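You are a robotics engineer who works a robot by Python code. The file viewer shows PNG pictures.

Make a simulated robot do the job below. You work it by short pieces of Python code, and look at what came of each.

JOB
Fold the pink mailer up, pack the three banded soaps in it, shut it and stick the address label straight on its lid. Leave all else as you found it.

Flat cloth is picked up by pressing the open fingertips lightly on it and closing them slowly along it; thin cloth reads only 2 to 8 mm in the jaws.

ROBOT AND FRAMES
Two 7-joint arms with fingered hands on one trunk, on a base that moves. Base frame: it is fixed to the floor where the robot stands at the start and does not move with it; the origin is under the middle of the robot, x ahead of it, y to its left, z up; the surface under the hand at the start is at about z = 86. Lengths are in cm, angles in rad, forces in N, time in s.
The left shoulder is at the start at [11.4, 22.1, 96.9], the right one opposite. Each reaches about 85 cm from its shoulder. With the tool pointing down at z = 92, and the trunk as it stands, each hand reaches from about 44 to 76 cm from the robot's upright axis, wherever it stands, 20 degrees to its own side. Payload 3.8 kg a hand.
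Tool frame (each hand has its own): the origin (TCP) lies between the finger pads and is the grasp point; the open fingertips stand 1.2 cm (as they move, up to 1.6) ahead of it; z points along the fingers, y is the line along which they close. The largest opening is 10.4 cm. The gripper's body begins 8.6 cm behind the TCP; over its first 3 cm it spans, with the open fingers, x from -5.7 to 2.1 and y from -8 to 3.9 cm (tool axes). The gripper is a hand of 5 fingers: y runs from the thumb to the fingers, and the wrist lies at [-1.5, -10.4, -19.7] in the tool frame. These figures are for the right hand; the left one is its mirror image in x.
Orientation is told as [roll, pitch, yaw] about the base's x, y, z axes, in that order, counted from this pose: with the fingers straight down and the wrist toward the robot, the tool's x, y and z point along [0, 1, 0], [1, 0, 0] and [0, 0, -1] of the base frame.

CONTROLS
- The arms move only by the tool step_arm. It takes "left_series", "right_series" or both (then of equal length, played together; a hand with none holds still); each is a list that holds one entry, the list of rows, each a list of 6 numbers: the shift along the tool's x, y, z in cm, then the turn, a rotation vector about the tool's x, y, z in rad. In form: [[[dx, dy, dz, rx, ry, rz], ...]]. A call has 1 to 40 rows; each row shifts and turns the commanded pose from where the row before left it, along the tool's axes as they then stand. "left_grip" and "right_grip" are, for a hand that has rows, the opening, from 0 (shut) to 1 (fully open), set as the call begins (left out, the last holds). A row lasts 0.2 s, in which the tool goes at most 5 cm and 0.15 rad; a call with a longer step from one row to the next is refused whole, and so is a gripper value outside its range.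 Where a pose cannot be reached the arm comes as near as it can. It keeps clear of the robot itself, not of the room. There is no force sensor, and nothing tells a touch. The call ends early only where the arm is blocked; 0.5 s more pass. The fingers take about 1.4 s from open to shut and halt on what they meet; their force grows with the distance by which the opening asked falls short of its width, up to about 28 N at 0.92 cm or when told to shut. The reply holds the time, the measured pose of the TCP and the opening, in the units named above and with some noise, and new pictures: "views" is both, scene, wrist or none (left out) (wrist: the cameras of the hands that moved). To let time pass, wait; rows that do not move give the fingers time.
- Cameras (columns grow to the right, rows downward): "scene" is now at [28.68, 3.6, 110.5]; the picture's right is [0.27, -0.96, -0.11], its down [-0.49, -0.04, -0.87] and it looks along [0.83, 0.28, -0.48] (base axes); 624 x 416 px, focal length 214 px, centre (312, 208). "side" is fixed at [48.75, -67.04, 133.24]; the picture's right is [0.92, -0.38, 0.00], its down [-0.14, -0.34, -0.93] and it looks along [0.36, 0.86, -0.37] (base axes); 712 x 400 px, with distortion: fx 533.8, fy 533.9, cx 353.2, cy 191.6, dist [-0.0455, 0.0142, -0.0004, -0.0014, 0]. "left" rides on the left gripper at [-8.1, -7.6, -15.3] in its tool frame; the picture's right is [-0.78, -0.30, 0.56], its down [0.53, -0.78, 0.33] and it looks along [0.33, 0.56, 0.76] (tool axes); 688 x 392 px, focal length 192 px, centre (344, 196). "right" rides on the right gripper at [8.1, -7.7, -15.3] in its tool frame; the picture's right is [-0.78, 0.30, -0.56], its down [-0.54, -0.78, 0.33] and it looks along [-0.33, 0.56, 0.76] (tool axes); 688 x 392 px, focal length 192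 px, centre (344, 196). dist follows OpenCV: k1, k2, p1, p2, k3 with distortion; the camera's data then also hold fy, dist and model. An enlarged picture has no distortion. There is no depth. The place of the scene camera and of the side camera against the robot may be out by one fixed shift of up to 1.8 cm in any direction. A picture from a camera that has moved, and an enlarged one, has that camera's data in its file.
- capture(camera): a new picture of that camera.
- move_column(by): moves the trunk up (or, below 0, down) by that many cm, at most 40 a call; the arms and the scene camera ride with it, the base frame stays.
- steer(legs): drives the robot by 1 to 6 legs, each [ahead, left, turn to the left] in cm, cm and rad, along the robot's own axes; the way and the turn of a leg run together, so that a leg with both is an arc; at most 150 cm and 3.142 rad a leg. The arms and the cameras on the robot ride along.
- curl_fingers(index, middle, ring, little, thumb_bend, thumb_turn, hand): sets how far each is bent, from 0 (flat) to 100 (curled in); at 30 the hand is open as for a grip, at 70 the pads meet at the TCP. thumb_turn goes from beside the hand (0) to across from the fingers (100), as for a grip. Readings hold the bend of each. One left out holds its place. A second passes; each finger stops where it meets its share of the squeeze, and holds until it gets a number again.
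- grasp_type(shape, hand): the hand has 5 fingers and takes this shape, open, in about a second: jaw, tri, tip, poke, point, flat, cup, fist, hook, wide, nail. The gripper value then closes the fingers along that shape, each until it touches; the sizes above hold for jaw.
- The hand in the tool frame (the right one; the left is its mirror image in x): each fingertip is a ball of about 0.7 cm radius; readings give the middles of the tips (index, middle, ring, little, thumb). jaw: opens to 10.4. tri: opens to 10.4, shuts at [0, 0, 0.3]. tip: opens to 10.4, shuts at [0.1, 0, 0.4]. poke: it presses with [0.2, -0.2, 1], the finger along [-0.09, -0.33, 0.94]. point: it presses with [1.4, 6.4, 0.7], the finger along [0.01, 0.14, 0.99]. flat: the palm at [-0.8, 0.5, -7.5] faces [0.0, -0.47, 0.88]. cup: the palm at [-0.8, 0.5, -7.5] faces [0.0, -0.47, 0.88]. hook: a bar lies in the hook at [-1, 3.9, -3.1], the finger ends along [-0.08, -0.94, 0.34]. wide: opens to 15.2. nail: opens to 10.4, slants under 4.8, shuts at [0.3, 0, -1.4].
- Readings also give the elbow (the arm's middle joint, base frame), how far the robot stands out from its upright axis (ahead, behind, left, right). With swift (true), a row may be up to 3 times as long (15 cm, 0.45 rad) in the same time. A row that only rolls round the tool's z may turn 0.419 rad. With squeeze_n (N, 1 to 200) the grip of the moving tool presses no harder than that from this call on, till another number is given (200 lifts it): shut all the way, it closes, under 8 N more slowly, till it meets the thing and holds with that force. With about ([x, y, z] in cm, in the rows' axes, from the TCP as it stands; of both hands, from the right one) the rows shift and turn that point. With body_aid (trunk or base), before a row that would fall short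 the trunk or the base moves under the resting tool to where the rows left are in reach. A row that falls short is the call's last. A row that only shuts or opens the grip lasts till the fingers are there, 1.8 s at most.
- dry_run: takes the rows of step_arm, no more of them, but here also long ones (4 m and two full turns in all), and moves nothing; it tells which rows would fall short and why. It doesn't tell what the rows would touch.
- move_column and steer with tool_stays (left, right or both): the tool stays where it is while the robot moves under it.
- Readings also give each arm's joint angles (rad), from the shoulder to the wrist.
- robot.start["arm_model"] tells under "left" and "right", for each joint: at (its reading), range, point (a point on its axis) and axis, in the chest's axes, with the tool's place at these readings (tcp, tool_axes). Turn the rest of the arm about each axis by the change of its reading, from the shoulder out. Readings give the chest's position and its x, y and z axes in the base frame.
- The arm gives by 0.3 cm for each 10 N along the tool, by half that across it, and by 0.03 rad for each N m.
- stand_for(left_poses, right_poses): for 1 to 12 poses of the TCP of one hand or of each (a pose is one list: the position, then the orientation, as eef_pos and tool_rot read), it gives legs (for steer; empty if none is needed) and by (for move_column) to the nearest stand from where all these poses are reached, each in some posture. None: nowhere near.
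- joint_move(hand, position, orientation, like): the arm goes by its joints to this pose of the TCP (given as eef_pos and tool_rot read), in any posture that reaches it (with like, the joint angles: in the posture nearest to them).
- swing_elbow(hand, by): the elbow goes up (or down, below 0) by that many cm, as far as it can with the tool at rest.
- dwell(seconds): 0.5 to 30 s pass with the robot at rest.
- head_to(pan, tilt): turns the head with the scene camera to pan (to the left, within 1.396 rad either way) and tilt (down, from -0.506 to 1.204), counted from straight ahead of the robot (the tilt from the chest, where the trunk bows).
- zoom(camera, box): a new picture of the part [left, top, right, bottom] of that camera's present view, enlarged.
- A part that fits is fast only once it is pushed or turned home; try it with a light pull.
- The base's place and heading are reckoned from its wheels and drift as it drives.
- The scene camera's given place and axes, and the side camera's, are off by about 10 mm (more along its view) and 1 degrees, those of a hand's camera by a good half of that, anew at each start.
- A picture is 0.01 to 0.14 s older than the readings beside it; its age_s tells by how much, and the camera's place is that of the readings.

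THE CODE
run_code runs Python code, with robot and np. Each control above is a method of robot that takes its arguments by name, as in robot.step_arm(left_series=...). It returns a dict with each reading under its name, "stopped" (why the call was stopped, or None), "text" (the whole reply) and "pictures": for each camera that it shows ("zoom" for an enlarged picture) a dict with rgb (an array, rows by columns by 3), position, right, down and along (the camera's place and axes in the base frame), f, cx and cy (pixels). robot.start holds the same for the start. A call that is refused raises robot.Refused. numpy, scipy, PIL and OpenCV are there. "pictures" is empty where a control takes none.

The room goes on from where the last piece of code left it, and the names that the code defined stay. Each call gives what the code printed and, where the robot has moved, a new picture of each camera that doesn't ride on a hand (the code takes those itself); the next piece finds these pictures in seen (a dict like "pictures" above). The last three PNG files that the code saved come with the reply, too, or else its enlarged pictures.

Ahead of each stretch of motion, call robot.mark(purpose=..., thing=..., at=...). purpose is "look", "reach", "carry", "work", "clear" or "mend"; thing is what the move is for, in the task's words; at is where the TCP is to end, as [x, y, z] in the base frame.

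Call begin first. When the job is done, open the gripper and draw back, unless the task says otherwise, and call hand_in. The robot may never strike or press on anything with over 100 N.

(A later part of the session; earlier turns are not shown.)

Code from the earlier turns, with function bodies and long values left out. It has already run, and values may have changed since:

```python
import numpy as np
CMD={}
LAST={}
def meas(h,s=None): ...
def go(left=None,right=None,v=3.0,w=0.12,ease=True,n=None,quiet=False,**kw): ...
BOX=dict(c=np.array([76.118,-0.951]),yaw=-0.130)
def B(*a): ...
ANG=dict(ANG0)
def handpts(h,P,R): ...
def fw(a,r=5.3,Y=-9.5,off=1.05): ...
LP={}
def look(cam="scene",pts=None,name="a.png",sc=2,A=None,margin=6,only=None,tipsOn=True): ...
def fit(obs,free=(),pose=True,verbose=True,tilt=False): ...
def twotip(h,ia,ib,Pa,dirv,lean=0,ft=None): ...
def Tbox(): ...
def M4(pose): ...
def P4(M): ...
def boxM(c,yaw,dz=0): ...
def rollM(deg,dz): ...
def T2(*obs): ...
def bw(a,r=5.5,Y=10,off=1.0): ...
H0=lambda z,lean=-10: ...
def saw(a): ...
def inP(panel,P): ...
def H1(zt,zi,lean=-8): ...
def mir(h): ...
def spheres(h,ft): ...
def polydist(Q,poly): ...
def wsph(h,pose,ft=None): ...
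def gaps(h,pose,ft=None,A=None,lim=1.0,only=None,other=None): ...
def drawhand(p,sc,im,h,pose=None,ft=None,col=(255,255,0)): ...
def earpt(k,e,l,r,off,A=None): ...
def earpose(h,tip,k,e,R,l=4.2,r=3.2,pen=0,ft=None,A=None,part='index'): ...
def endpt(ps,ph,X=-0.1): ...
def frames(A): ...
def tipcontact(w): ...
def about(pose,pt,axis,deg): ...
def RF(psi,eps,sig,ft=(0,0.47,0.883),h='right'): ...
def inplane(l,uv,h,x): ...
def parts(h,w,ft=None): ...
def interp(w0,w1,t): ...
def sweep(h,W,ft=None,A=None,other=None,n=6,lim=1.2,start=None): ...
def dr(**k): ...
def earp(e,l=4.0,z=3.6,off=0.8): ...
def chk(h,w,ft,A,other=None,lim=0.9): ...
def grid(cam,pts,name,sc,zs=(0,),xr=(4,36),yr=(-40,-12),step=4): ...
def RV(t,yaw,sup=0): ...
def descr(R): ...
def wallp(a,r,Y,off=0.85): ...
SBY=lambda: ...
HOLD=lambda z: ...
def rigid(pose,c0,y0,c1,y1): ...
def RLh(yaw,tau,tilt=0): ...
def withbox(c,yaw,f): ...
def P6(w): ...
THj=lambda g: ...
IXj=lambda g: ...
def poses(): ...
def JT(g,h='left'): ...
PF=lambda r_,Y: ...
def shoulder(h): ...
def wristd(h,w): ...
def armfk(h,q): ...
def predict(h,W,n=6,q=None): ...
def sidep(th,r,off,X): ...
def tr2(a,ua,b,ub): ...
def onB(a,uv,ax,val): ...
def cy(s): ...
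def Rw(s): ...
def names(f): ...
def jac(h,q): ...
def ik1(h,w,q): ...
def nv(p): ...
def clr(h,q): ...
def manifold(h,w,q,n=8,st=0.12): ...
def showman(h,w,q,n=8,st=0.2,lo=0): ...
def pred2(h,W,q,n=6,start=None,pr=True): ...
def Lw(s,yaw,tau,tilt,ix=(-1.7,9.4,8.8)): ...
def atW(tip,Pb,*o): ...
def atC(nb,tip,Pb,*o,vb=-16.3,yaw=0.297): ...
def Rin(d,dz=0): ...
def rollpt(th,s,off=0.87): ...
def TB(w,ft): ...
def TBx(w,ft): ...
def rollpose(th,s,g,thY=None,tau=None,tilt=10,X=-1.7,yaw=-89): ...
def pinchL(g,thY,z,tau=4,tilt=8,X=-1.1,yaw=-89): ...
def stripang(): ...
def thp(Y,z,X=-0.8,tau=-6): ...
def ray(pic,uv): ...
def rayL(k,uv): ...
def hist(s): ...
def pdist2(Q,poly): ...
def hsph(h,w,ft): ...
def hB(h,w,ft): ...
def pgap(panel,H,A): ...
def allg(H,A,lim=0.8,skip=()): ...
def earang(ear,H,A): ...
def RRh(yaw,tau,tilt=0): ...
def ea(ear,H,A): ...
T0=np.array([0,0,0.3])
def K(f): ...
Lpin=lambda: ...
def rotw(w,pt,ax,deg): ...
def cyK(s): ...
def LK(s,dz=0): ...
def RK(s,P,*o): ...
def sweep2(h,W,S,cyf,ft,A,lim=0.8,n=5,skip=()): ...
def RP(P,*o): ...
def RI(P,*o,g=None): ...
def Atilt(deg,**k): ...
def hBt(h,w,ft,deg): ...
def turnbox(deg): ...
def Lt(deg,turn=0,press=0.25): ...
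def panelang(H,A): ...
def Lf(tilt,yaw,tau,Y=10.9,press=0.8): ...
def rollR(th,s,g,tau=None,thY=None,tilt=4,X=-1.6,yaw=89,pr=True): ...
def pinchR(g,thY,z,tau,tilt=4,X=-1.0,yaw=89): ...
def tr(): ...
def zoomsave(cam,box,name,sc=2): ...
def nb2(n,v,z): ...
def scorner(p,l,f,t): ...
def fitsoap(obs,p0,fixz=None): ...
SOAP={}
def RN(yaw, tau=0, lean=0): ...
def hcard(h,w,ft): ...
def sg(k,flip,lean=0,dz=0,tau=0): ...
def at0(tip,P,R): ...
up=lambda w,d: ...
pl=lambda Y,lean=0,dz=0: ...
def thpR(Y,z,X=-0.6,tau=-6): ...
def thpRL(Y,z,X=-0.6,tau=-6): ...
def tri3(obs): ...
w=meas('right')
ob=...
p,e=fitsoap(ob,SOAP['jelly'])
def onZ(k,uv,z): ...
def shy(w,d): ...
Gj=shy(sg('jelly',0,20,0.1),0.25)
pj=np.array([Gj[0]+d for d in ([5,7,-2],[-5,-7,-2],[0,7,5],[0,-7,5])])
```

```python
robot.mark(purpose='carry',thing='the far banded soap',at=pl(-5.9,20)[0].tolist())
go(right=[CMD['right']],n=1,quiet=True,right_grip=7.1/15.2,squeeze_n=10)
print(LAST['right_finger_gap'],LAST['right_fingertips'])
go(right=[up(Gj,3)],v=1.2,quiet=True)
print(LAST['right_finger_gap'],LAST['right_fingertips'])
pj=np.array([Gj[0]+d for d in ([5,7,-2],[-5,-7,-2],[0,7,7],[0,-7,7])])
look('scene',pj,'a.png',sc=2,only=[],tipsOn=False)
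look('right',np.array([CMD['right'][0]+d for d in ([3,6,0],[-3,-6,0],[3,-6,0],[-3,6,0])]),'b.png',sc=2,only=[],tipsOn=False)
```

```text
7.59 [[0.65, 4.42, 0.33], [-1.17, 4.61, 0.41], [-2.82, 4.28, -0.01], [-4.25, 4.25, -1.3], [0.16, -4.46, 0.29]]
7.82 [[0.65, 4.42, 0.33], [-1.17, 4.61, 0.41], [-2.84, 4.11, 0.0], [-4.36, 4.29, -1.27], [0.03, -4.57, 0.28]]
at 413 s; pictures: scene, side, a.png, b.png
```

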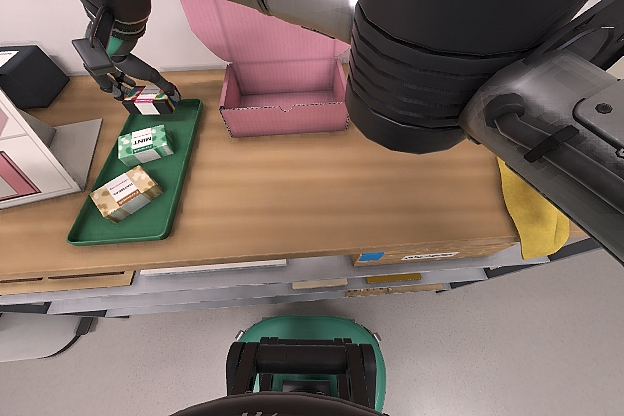

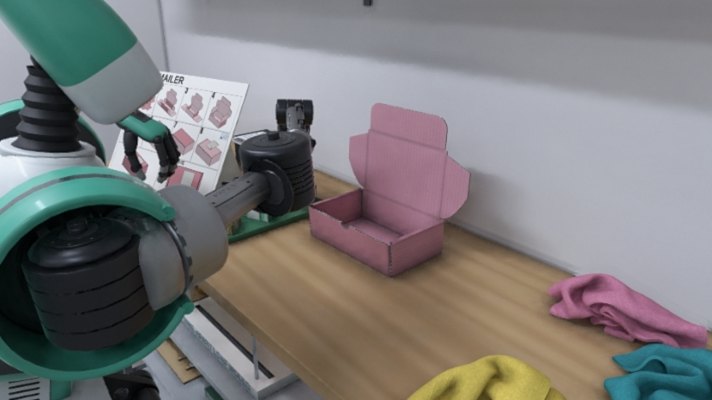

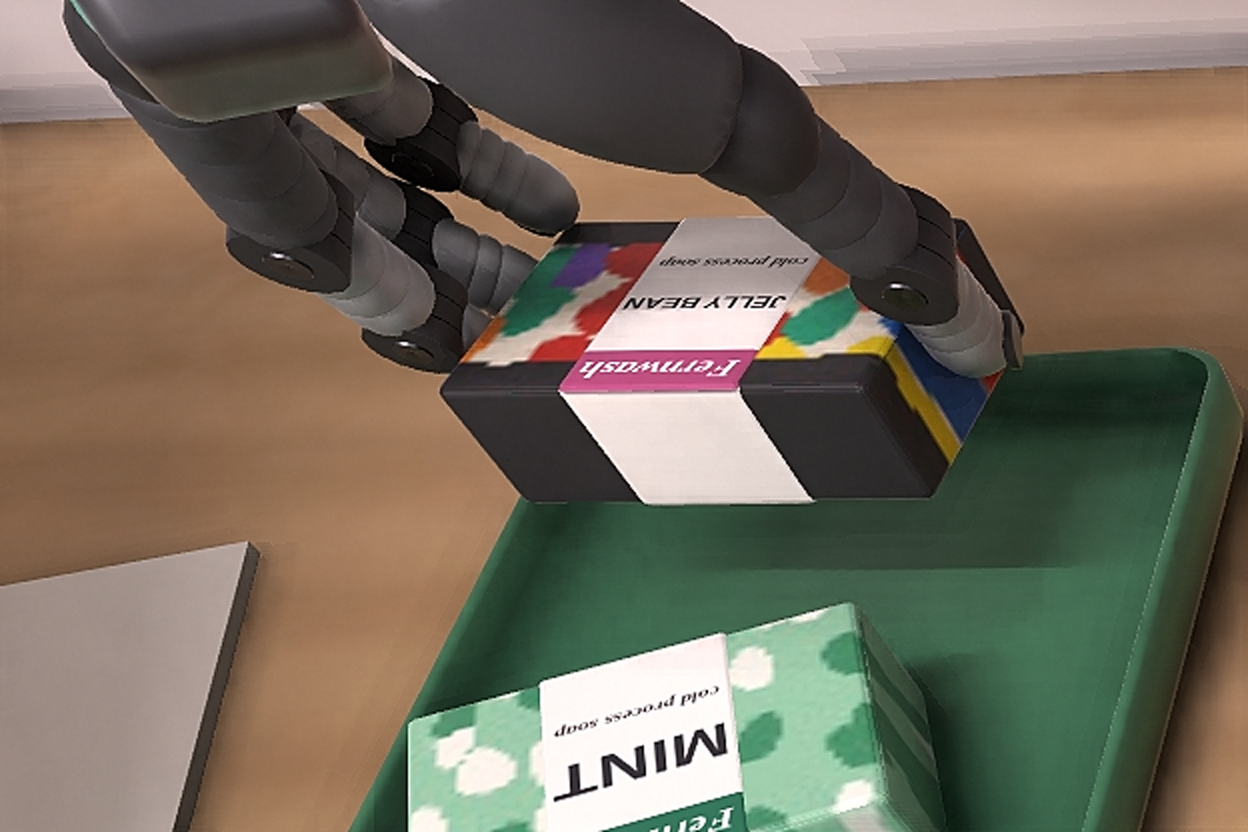

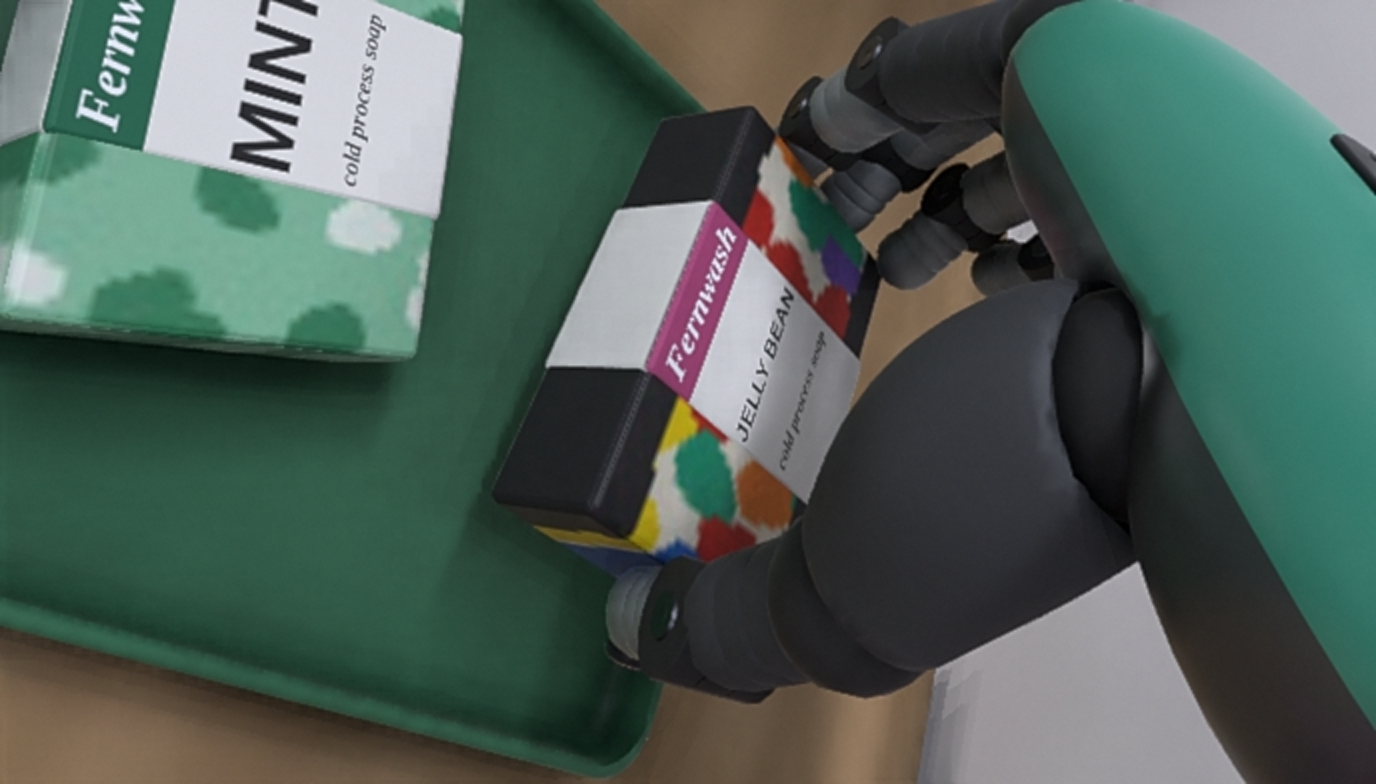

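```python
ftH=LAST['right_fingertips']
def plx(X,Y,lean=0,dz=0,yaw=0): return at0(T0,B(np.array([X,Y,1.45+dz])),RN(np.degrees(BOX['yaw']-0.3047)+yaw,0,lean))
W=[up(Gj,7.0),plx(-2,16,20,8.8,66),plx(-2.5,5,20,9,30),plx(-1.0,-4,20,8.3,3),plx(-0.2,-5.9,20,6.5,0),plx(-0.2,-5.9,20,4.2,0)]
w0=CMD['right']
for w in W:
    o={}
    for t in np.linspace(0,1,6):
        for k,v in allg(hB('right',interp(w0,w,t),ftH),ANG,1.5).items():
            if k not in o or v[0]<o[k][0]: o[k]=v
    print(o); w0=w
q=pred2('right',W,np.array(LAST['right_joint angles']))
```

```text
{}
{}
{}
{'lid': (1.3, 'middle')}
{'lid': (0.4, 'middle')}
{'lid': (0.4, 'middle'), 'F': (0.9, 'thumb'), 'sR': (1.4, 'ring'), 'iR': (1.4, 'ring')}
0 el [ 61.3 -21.8 111.9] wr [ 81.9   3.7 114.5] [ 1.91 -0.38 -1.55  0.68  1.73 -0.92 -0.65] clr [9. 9. 9. 9.] 
1 el [ 62.5 -32.6 117. ] wr [ 77.2  -3.2 116. ] [ 2.09  0.01 -1.72  1.32  1.52 -0.88  0.06] clr [9. 9. 9. 9.] 
2 el [ 60.6 -37.  121.2] wr [ 74.2  -7.4 116.2] [ 2.26  0.16 -1.87  1.58  1.33 -1.12  0.8 ] clr [9. 9. 9. 9.] 
3 el [ 60.  -38.7 121.7] wr [ 76.8 -11.  115.5] [ 2.29  0.21 -1.96  1.56  1.33 -1.33  1.11] clr [9. 9. 9. 9.] 
4 el [ 60.3 -39.2 120.9] wr [ 77.9 -12.3 113.7] [ 2.26  0.23 -1.99  1.55  1.31 -1.32  1.14] clr [9. 9. 9. 9.] 
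5 el [ 60.7 -39.1 120. ] wr [ 77.9 -12.3 111.4] [ 2.23  0.22 -2.02  1.56  1.27 -1.3   1.18] clr [9. 9. 9. 9.]
at 413 s; pictures: none, as the robot has not moved
```

```python
go(right=W,v=2.6,w=0.14,quiet=True); tr(); print(np.round(LAST['right_joint angles'],2))
pAll=B(np.array([[-7.5,-12,0],[-7.5,13,7],[7,13,7],[7,-12,12],[-7.5,13,0]]))
look('scene',pAll,'a.png',sc=2,only=['F','Bk'],tipsOn=True)
look('side',B(np.array([[-8,-12,0],[9,-12,0],[9,0,14],[-8,0,14]])),'b.png',sc=2,only=[],tipsOn=True)
look('right',B(np.array([[-7,-11,6],[7,-11,6],[7,0,0],[-7,0,6]])),'c.png',sc=2,only=['F','Bk','iR'],tipsOn=False)
```

```text
[[4.38, -5.4, 5.39], [4.57, -7.14, 5.94], [3.95, -8.51, 6.9], [4.24, -9.56, 8.61], [-4.52, -5.94, 5.57]] 7.73
[ 2.11  0.26 -1.9   1.56  1.17 -1.38  1.14]
at 416 s; pictures: scene, side, a.png, b.png, c.png
```

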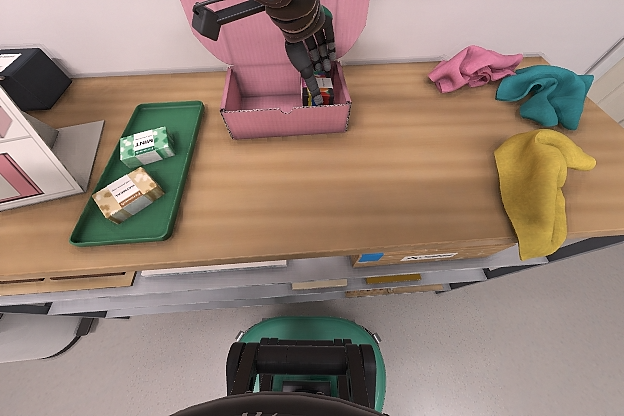

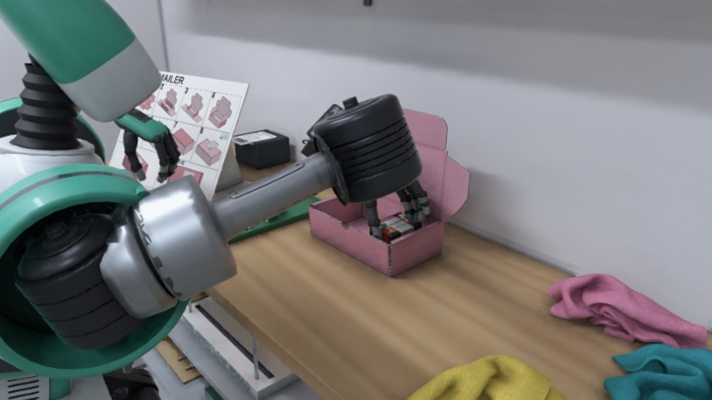

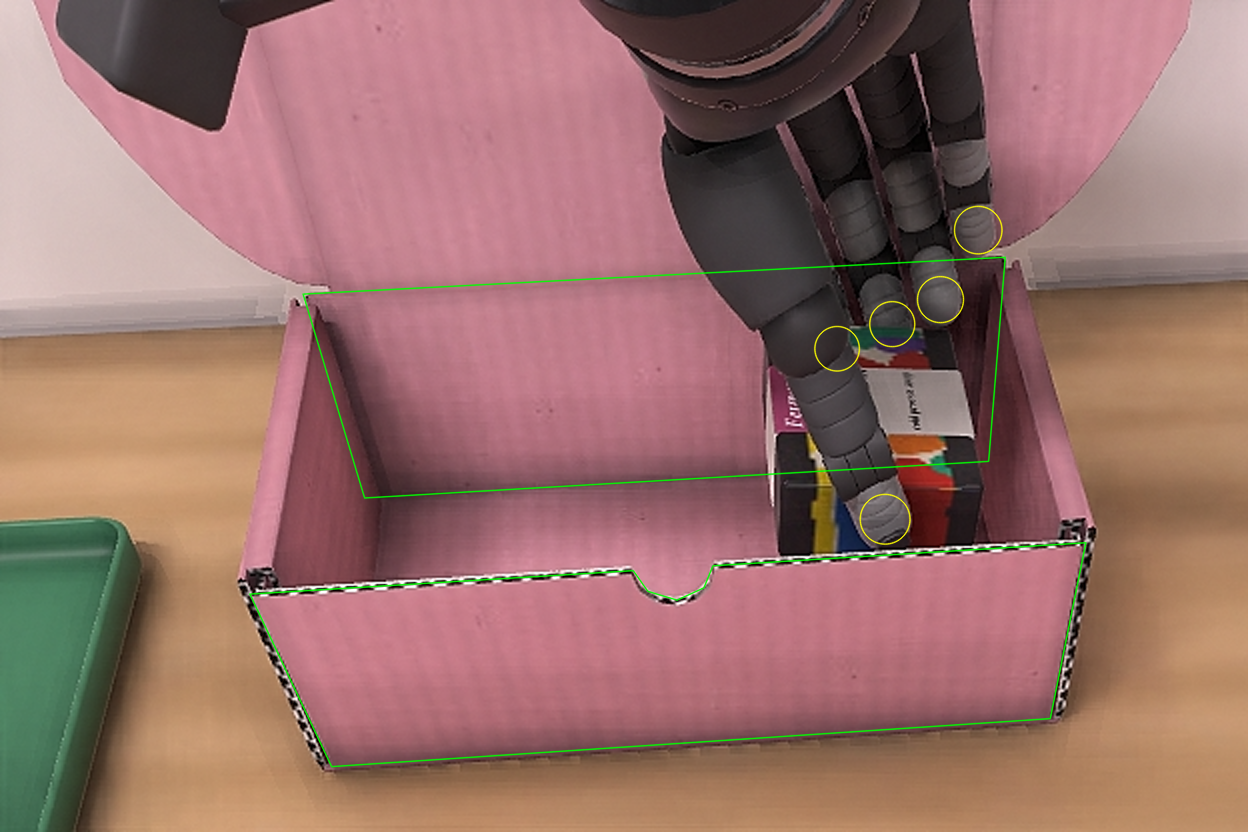

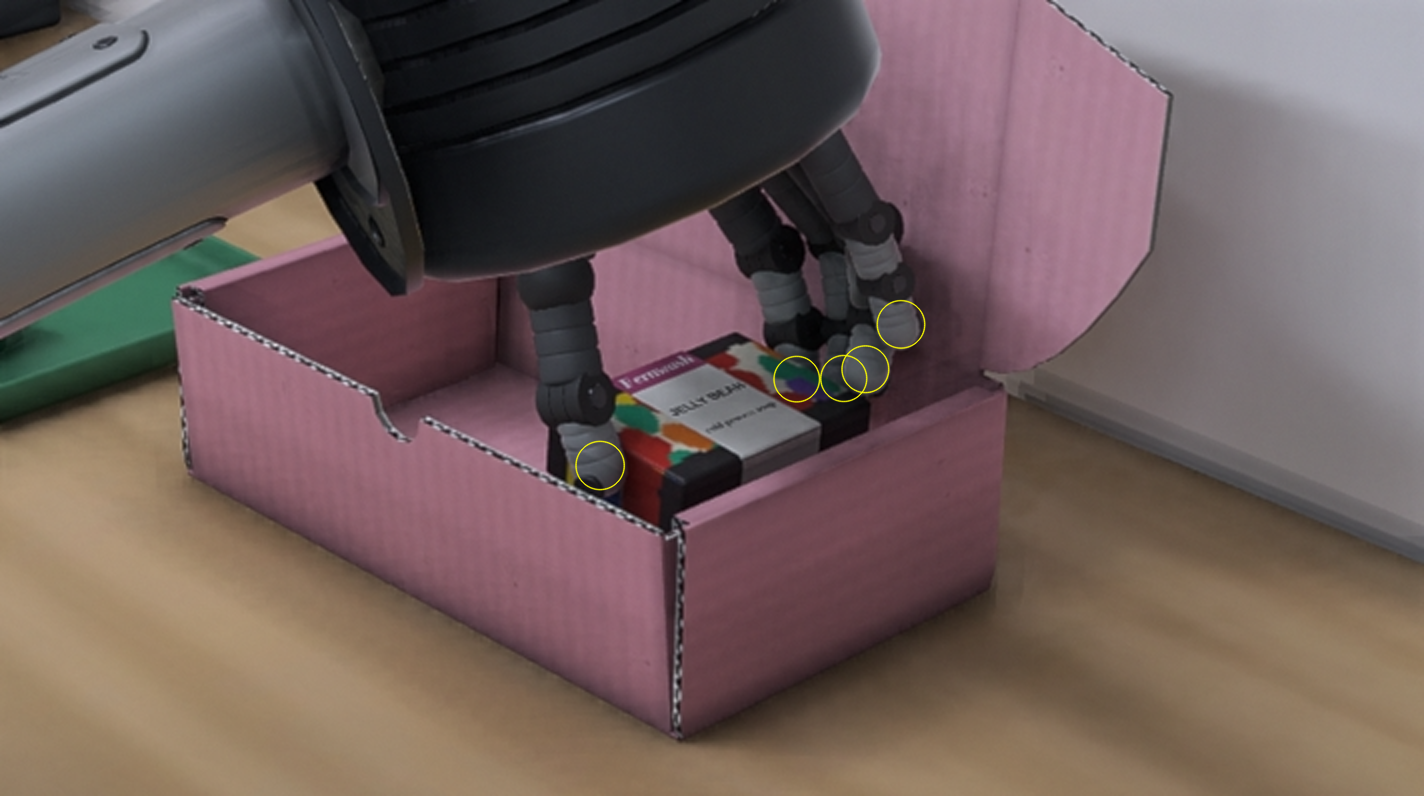

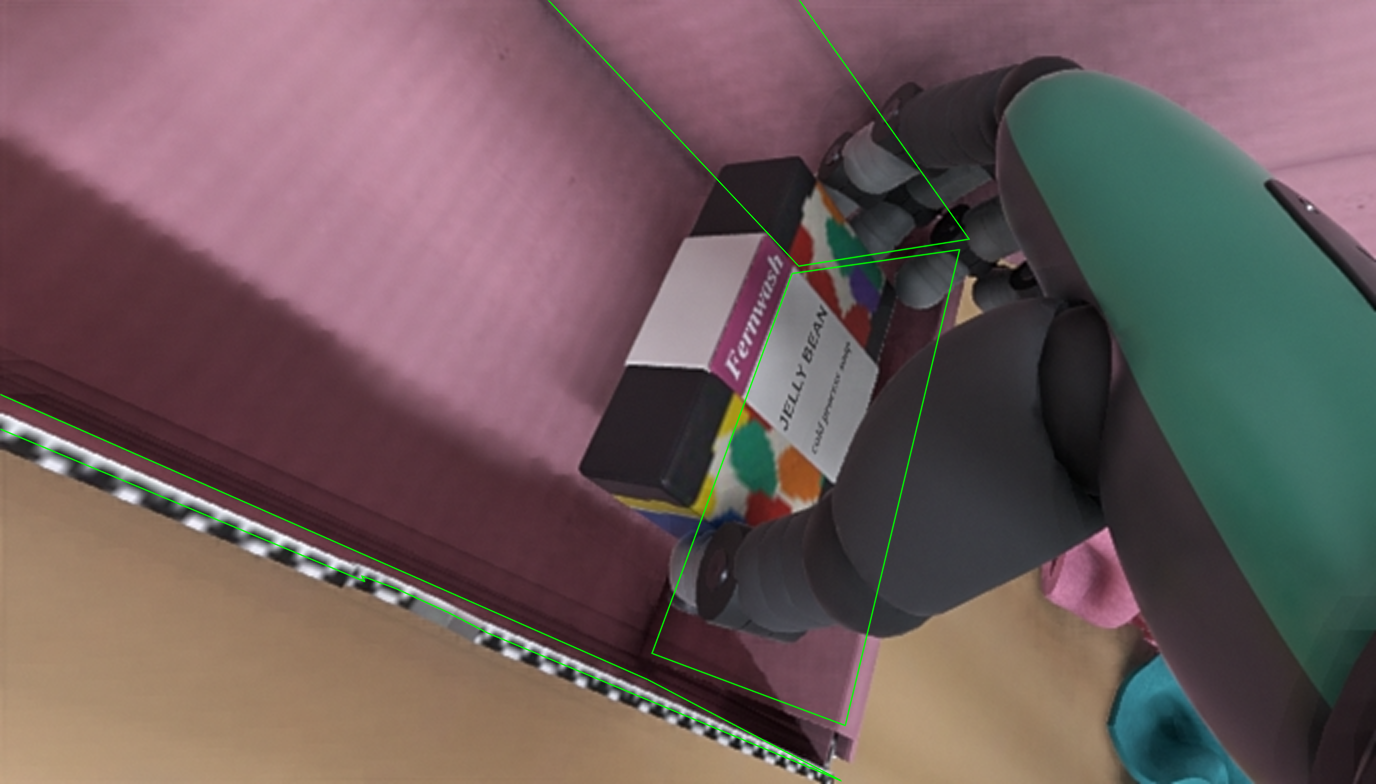

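```python
Pj=plx(-0.15,-5.8,20,0.05)
go(right=[Pj],v=1.2,quiet=True); tr(); print(np.round(meas('right')[0]-CMD['right'][0],2))
robot.mark(purpose='clear',thing='the far banded soap',at=up(Pj,8)[0].tolist())
go(right=[Pj],n=1,quiet=True,right_grip=8.7/15.2); tr()
look('side',B(np.array([[-8,-12,0],[9,-12,0],[9,0,14],[-8,0,14]])),'b.png',sc=2,only=[],tipsOn=False)
look('right',B(np.array([[-7,-11,6],[7,-11,6],[7,0,0],[-7,0,6]])),'c.png',sc=2,only=[],tipsOn=False)
pm=np.array([np.r_[SOAP['mint'][:2],88]+d for d in ([5,5,0],[-5,-5,0],[5,-5,0],[-5,5,0])])
look('scene',pm,'a.png',sc=2,only=[],tipsOn=False)
```

```text
[[4.41, -5.34, 1.41], [4.6, -7.07, 1.97], [4.02, -8.37, 3.04], [4.26, -9.49, 4.64], [-4.51, -6.01, 1.71]] 7.73
[ 0.17 -0.09  0.14]
[[4.76, -5.26, 1.07], [4.7, -6.89, 1.63], [4.29, -8.29, 2.67], [4.46, -9.13, 4.42], [-5.26, -5.91, 1.38]] 8.6
at 419 s; pictures: scene, side, b.png, c.png, a.png
```

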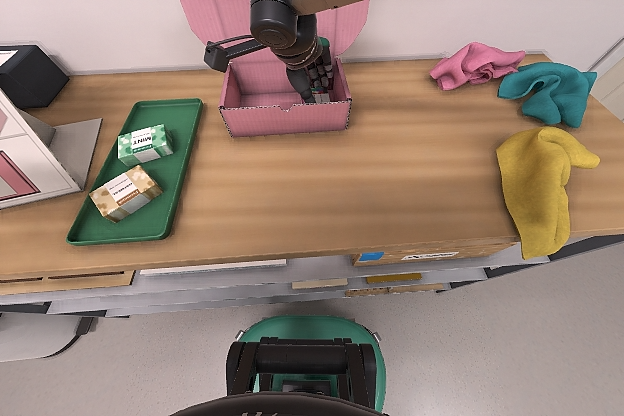

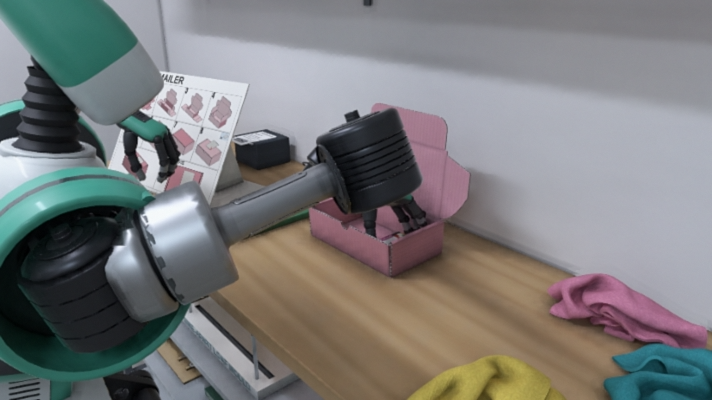

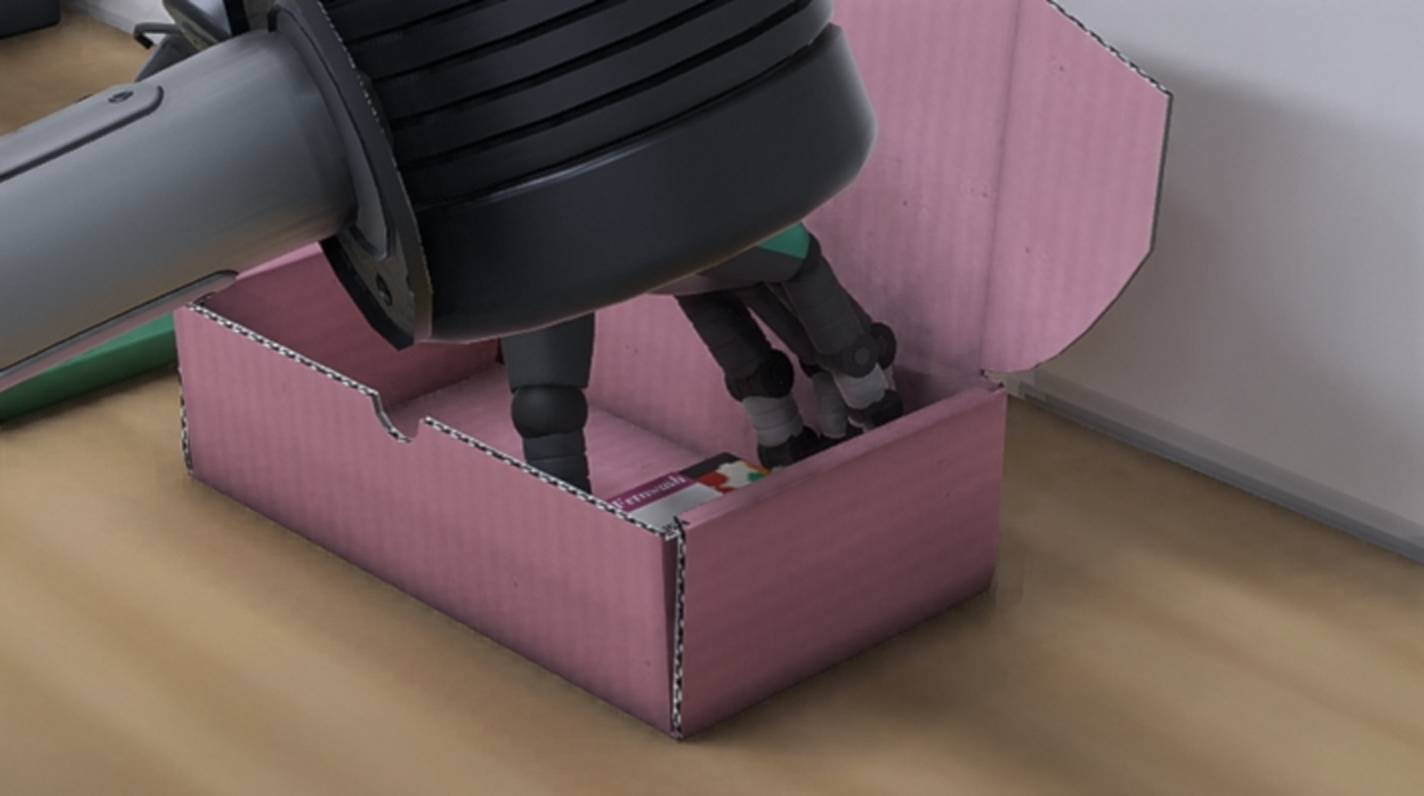

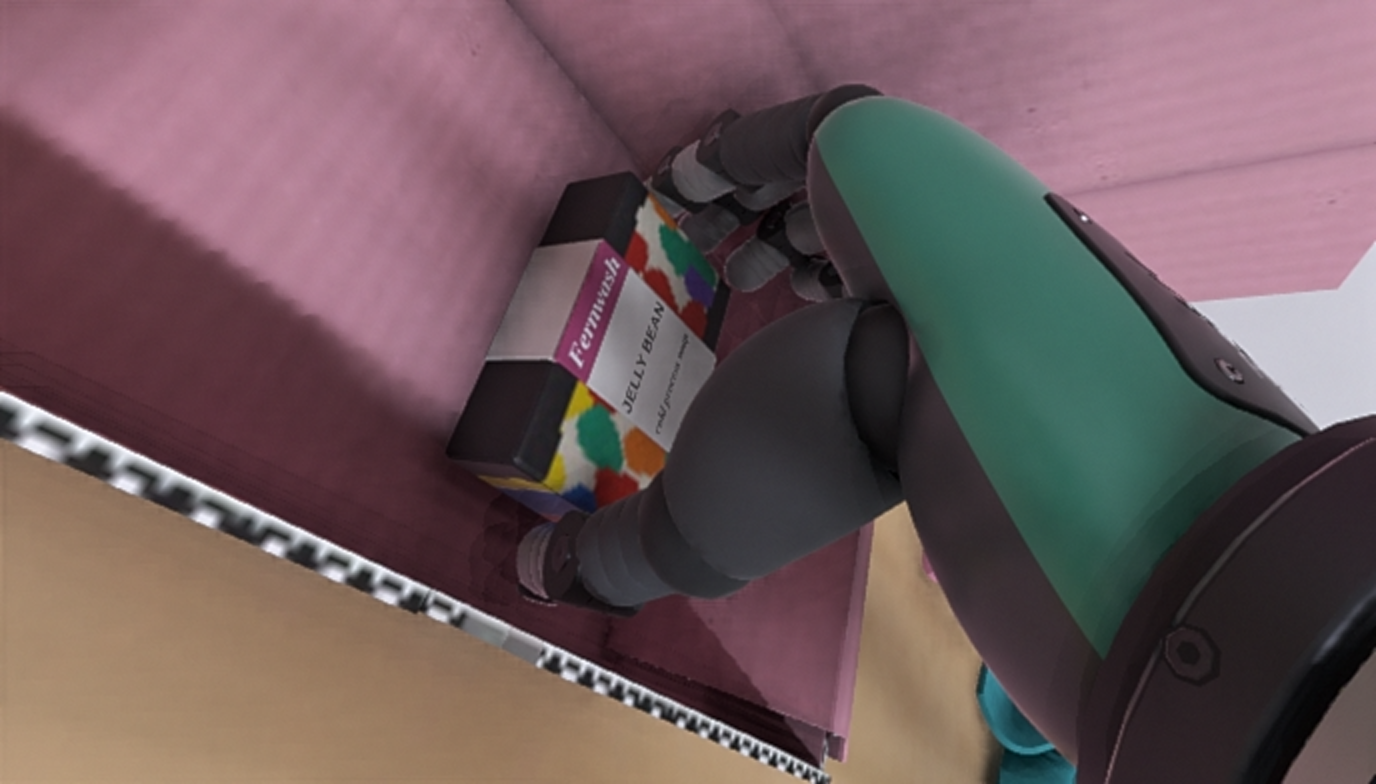

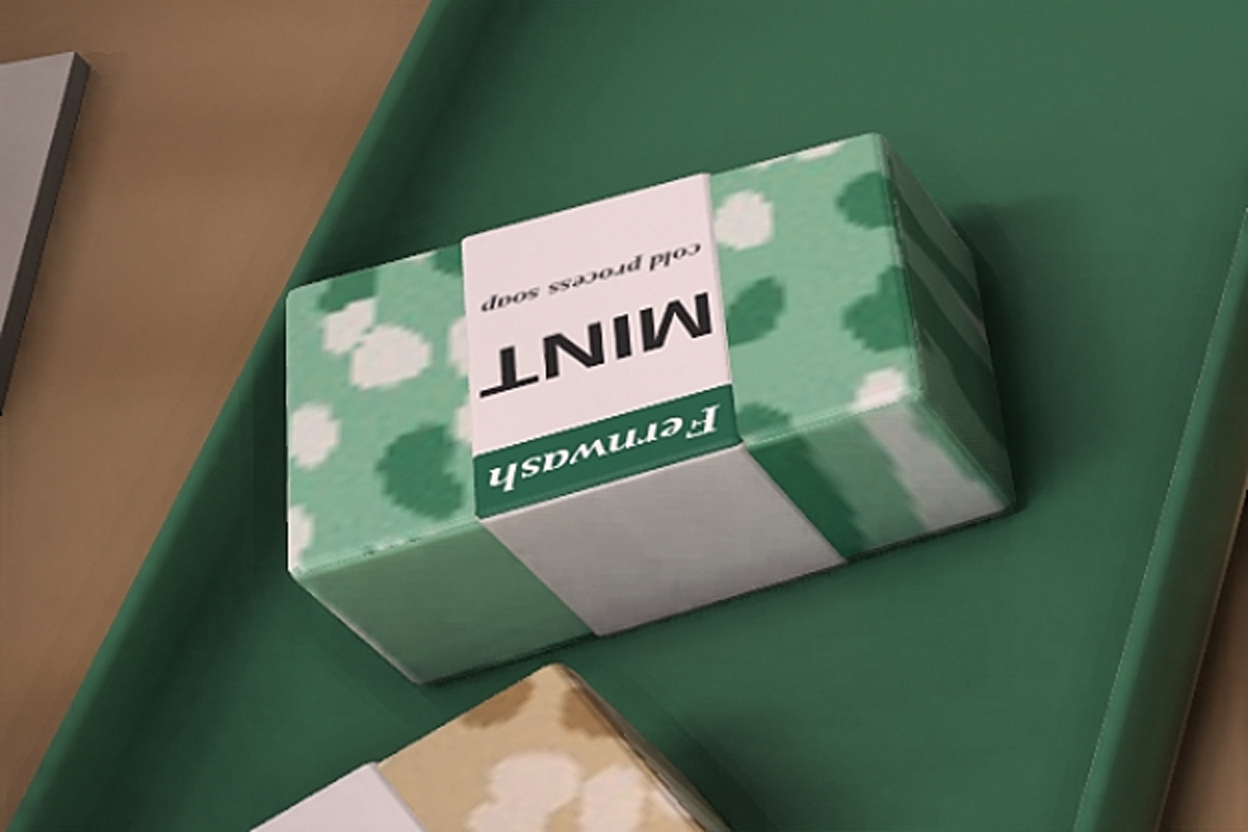

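```python
ob=[('a',(287,291),1,1,1),('a',(878,131),-1,1,1),('a',(289,570),1,-1,1),('a',(918,392),-1,-1,1),('a',(418,685),1,-1,0),('a',(1016,505),-1,-1,0),('a',(972,245),-1,1,0)]
p,e=fitsoap(ob,SOAP['mint'],fixz=86.6);print(p.round(2),e,SOAP['mint'].round(2))
SOAP['mint']=p
Gm=shy(sg('mint',0,10,0.1),0.1)
ftO=LAST['right_fingertips']
W=[up(Pj,4.5),plx(-0.8,-5.0,20,8.0,0),plx(-3.5,3,17,8.6,28),plx(-7,16,13,8.0,78),up(Gm,5.5),up(Gm,3.0)]
def chkpath(h,W,ft,lim=1.5,w0=None,A=None):
    w0=CMD[h] if w0 is None else w0
    for w in W:
        o={}
        for t in np.linspace(0,1,6):
            for k,v in allg(hB(h,interp(w0,w,t),ft),ANG if A is None else A,lim).items():
                if k not in o or v[0]<o[k][0]: o[k]=v
        print(o); w0=w
chkpath('right',W,ftO)
q=pred2('right',W+[Gm],np.array(LAST['right_joint angles']))
dr(right=W+[Gm]); print(hcard('right',Gm,ftO),LAST.get('chest_pos'), [k for k in LAST if 'chest' in k or 'trunk' in k])
Cl,Rl,Nl=wsph('left',meas('left'));Cr,Rr_,Nr=wsph('right',Gm,ftO);D_=np.linalg.norm(Cl[:,None]-Cr[None],axis=2)-Rl[:,None]-Rr_[None];print(D_.min())
```

```text
[71.69 37.42  0.65  7.83  5.68  2.18 86.6 ] [0.03 0.04 0.03 0.06 0.03 0.02 0.08] [71.54 37.18  0.64  7.84  5.55  2.25 86.75]
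{'base': (0.5, 'index'), 'F': (-0.3, 'thumb'), 'Bk': (0.3, 'middle'), 'lid': (0.3, 'middle'), 'eBR': (1.1, 'little'), 'oR': (1.4, 'little'), 'sR': (0.7, 'little'), 'iR': (0.7, 'little')}
{'F': (0.9, 'thumb'), 'Bk': (1.3, 'index'), 'lid': (0.3, 'middle')}
{'lid': (0.9, 'middle')}
{}
{}
{}
0 el [ 61.3 -40.  117.9] wr [ 78.  -12.2 111.8] [ 2.14  0.26 -1.91  1.56  1.19 -1.38  1.14] clr [9. 9. 9. 9.] 
1 el [ 60.8 -39.6 119.4] wr [ 77.3 -11.4 115.2] [ 2.19  0.25 -1.86  1.55  1.24 -1.43  1.11] clr [9. 9. 9. 9.] 
2 el [ 60.9 -40.1 119. ] wr [ 73.7  -9.9 116.1] [ 2.17  0.27 -1.77  1.67  1.26 -1.19  0.83] clr [9. 9. 9. 9.] 
3 el [ 63.1 -35.6 114.2] wr [ 76.3  -5.5 115.7] [ 1.98  0.11 -1.59  1.44  1.63 -0.93 -0.17] clr [9. 9. 9. 9.] 
4 el [ 61.8 -22.6 110. ] wr [ 81.2   3.8 113.6] [ 1.82 -0.34 -1.42  0.77  1.92 -1.17 -1.01] clr [9. 9. 9. 9.] 
5 el [ 62.  -22.8 108.7] wr [ 81.2   3.8 111.1] [ 1.78 -0.33 -1.45  0.79  1.91 -1.13 -1.02] clr [9. 9. 9. 9.] 
6 el [ 62.  -22.9 107.3] wr [ 81.2   3.8 108.1] [ 1.72 -0.33 -1.48  0.79  1.89 -1.09 -1.04] clr [9. 9. 9. 9.] 
every row is in reach
right fingertips at the last pose, as now bent (base frame): [[68.3, 41.1, 87.9], [69.6, 42.1, 88.2], [71.1, 42.8, 89.0], [72.0, 43.5, 90.5], [74.8, 33.5, 88.1]]
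['every row is in reach']
('middle', 4.6) None ['trunk travel left (down, up)', 'chest position', 'chest axes']
12.398500742142447
at 419 s; pictures: scene, side
```

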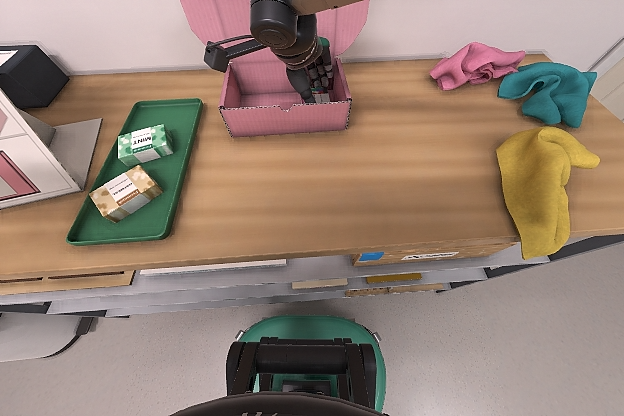

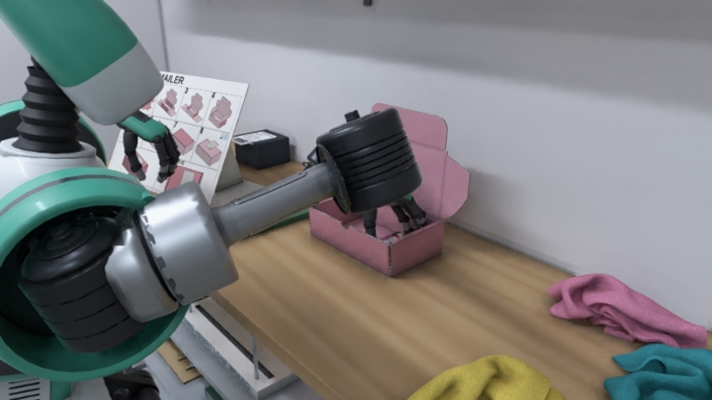

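```python
robot.mark(purpose='reach',thing='the mint soap',at=Gm[0].tolist())
go(right=W,v=2.6,w=0.14,quiet=True); print(np.round(meas('right')[0]-CMD['right'][0],2),LAST['right_finger_gap'])
pm=np.array([np.r_[SOAP['mint'][:2],88]+d for d in ([5,7,0],[-5,-7,0],[5,-7,5],[-5,7,5])])
look('scene',pm,'a.png',sc=2,only=[],tipsOn=True)
look('right',pm,'b.png',sc=2,only=[],tipsOn=True)
look('side',B(np.array([[-8,-12,0],[9,-12,0],[9,10,9],[-8,10,9]])),'c.png',sc=2,only=['F','oR'],tipsOn=False)
```

```text
[-0.03  0.04  0.05] 8.71
at 423 s; pictures: scene, side, a.png, b.png, c.png
```

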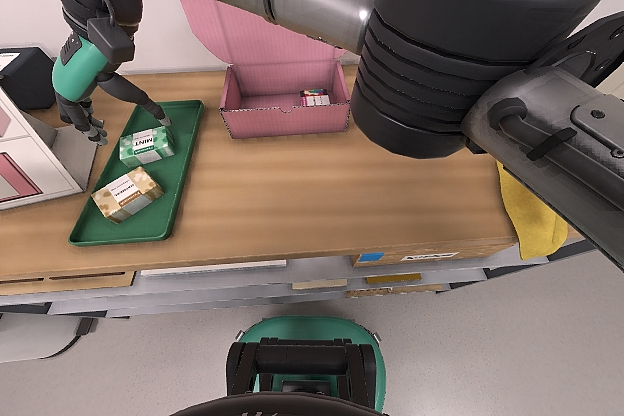

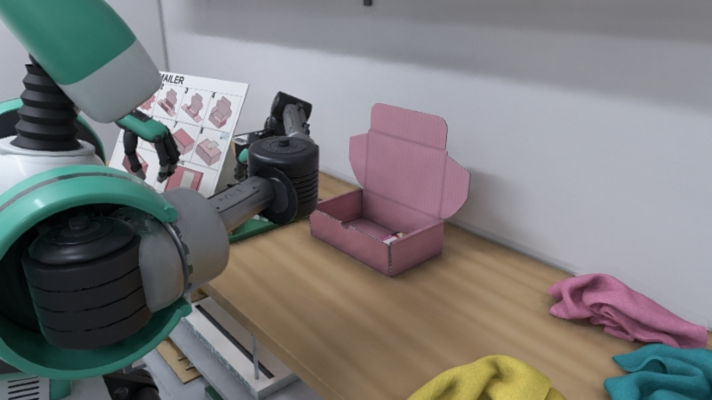

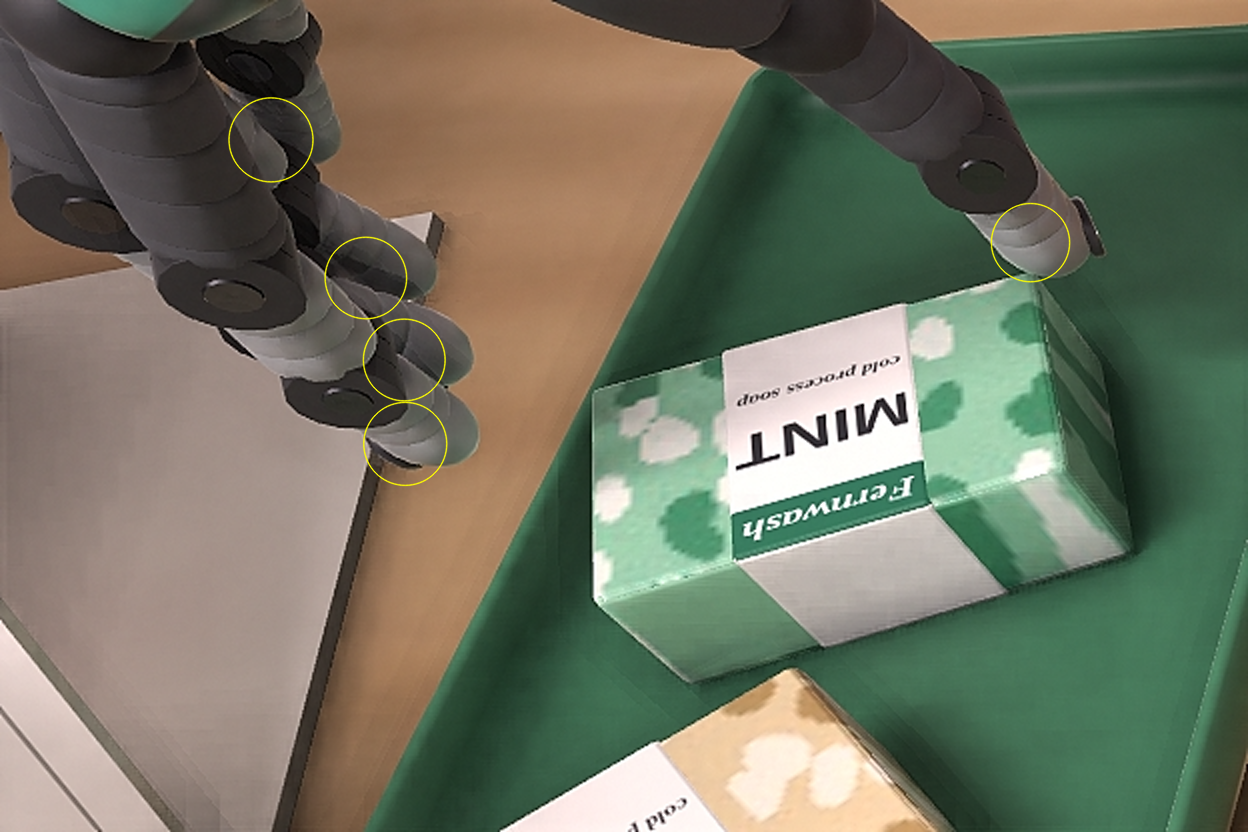

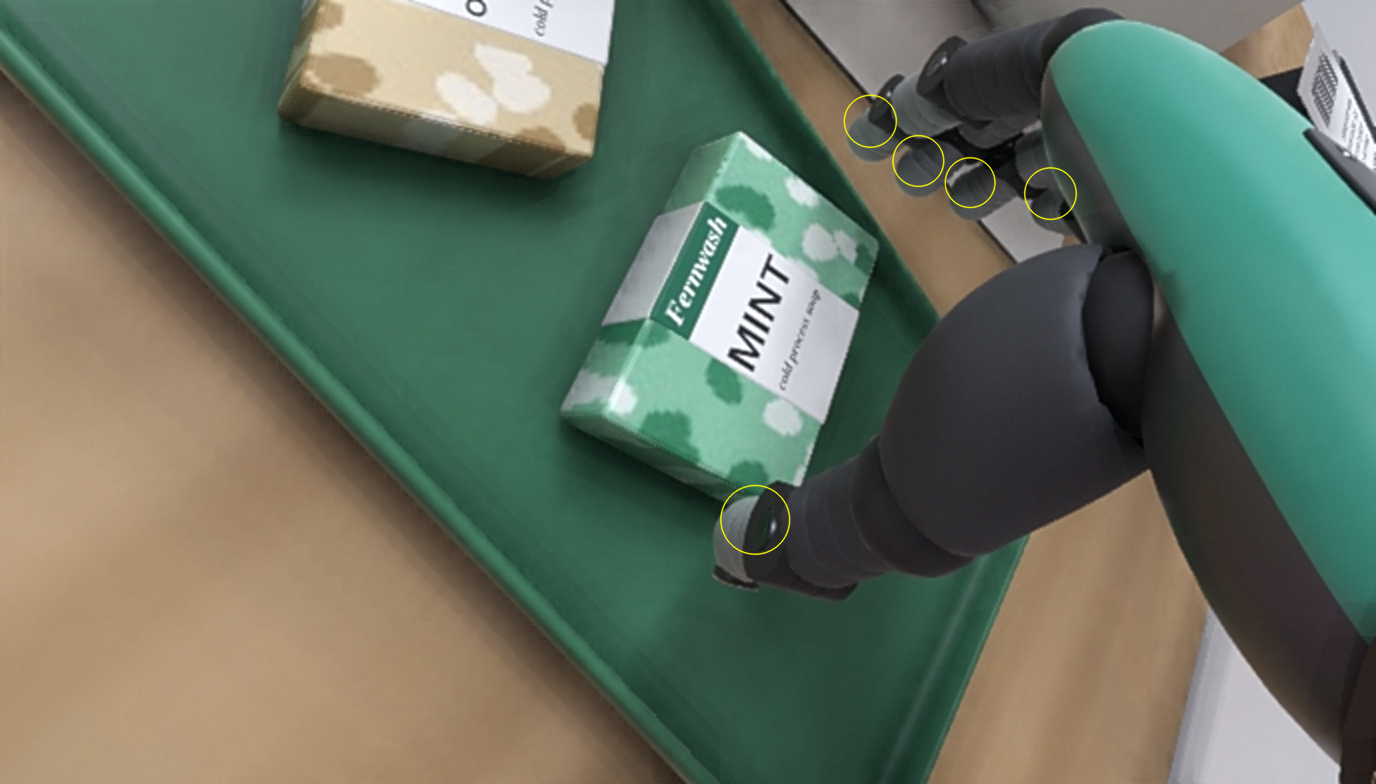

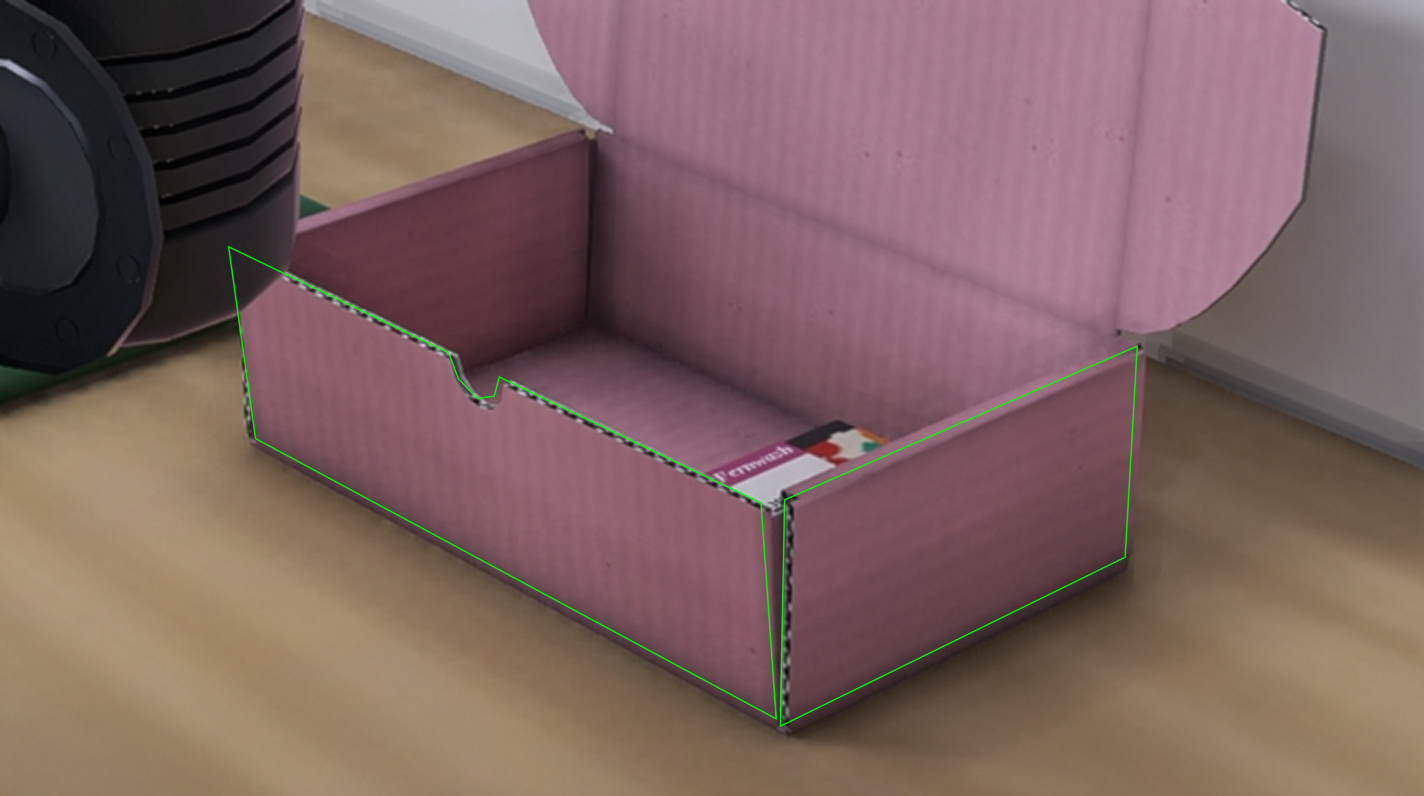

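```python
ob=[('a',(592,391),1,1,1),('a',(1035,272),-1,1,1),('a',(595,598),1,-1,1),('a',(1063,470),-1,-1,1),('a',(692,683),1,-1,0),('a',(1134,552),-1,-1,0),
('b',(738,131),1,-1,1),('b',(878,240),1,1,1),('b',(560,412),-1,-1,0),('b',(606,412),-1,-1,1),('b',(695,150),1,-1,0)]
p,e=fitsoap(ob,SOAP['mint']);print(p.round(2),e,SOAP['mint'].round(2))
w=meas('right')
for nm,o in [('tip',[('a',(1046,237)),('b',(748,545))]),('ix',[('a',(443,428)),('b',(868,137))])]:
    X_,e=tri3(o);print(nm,np.round((X_-w[0])@w[1],2),e)
print(np.round((np.r_[p[:2],88.15]-Gm[0])@Gm[1],2))
pl_=np.array([nb2(88,41,94),nb2(105,41,94),nb2(105,53,94),nb2(88,53,94)])
look('right',pl_,'d.png',sc=2,only=[],tipsOn=False); LABR=[LP['d']]
```

```text
[71.58 37.27  0.65  7.76  5.58  2.2  86.67] [0.04 0.04 0.04 0.09 0.   0.01 0.07 0.03 0.   0.03 0.03] [71.69 37.42  0.65  7.83  5.68  2.18 86.6 ]
tip [ 0.02 -5.5   0.25] [0.1, 0.1]
ix [0.61 4.5  0.32] [0.04, 0.04]
[ 0.18 -0.15  0.27]
at 423 s; pictures: d.png
```

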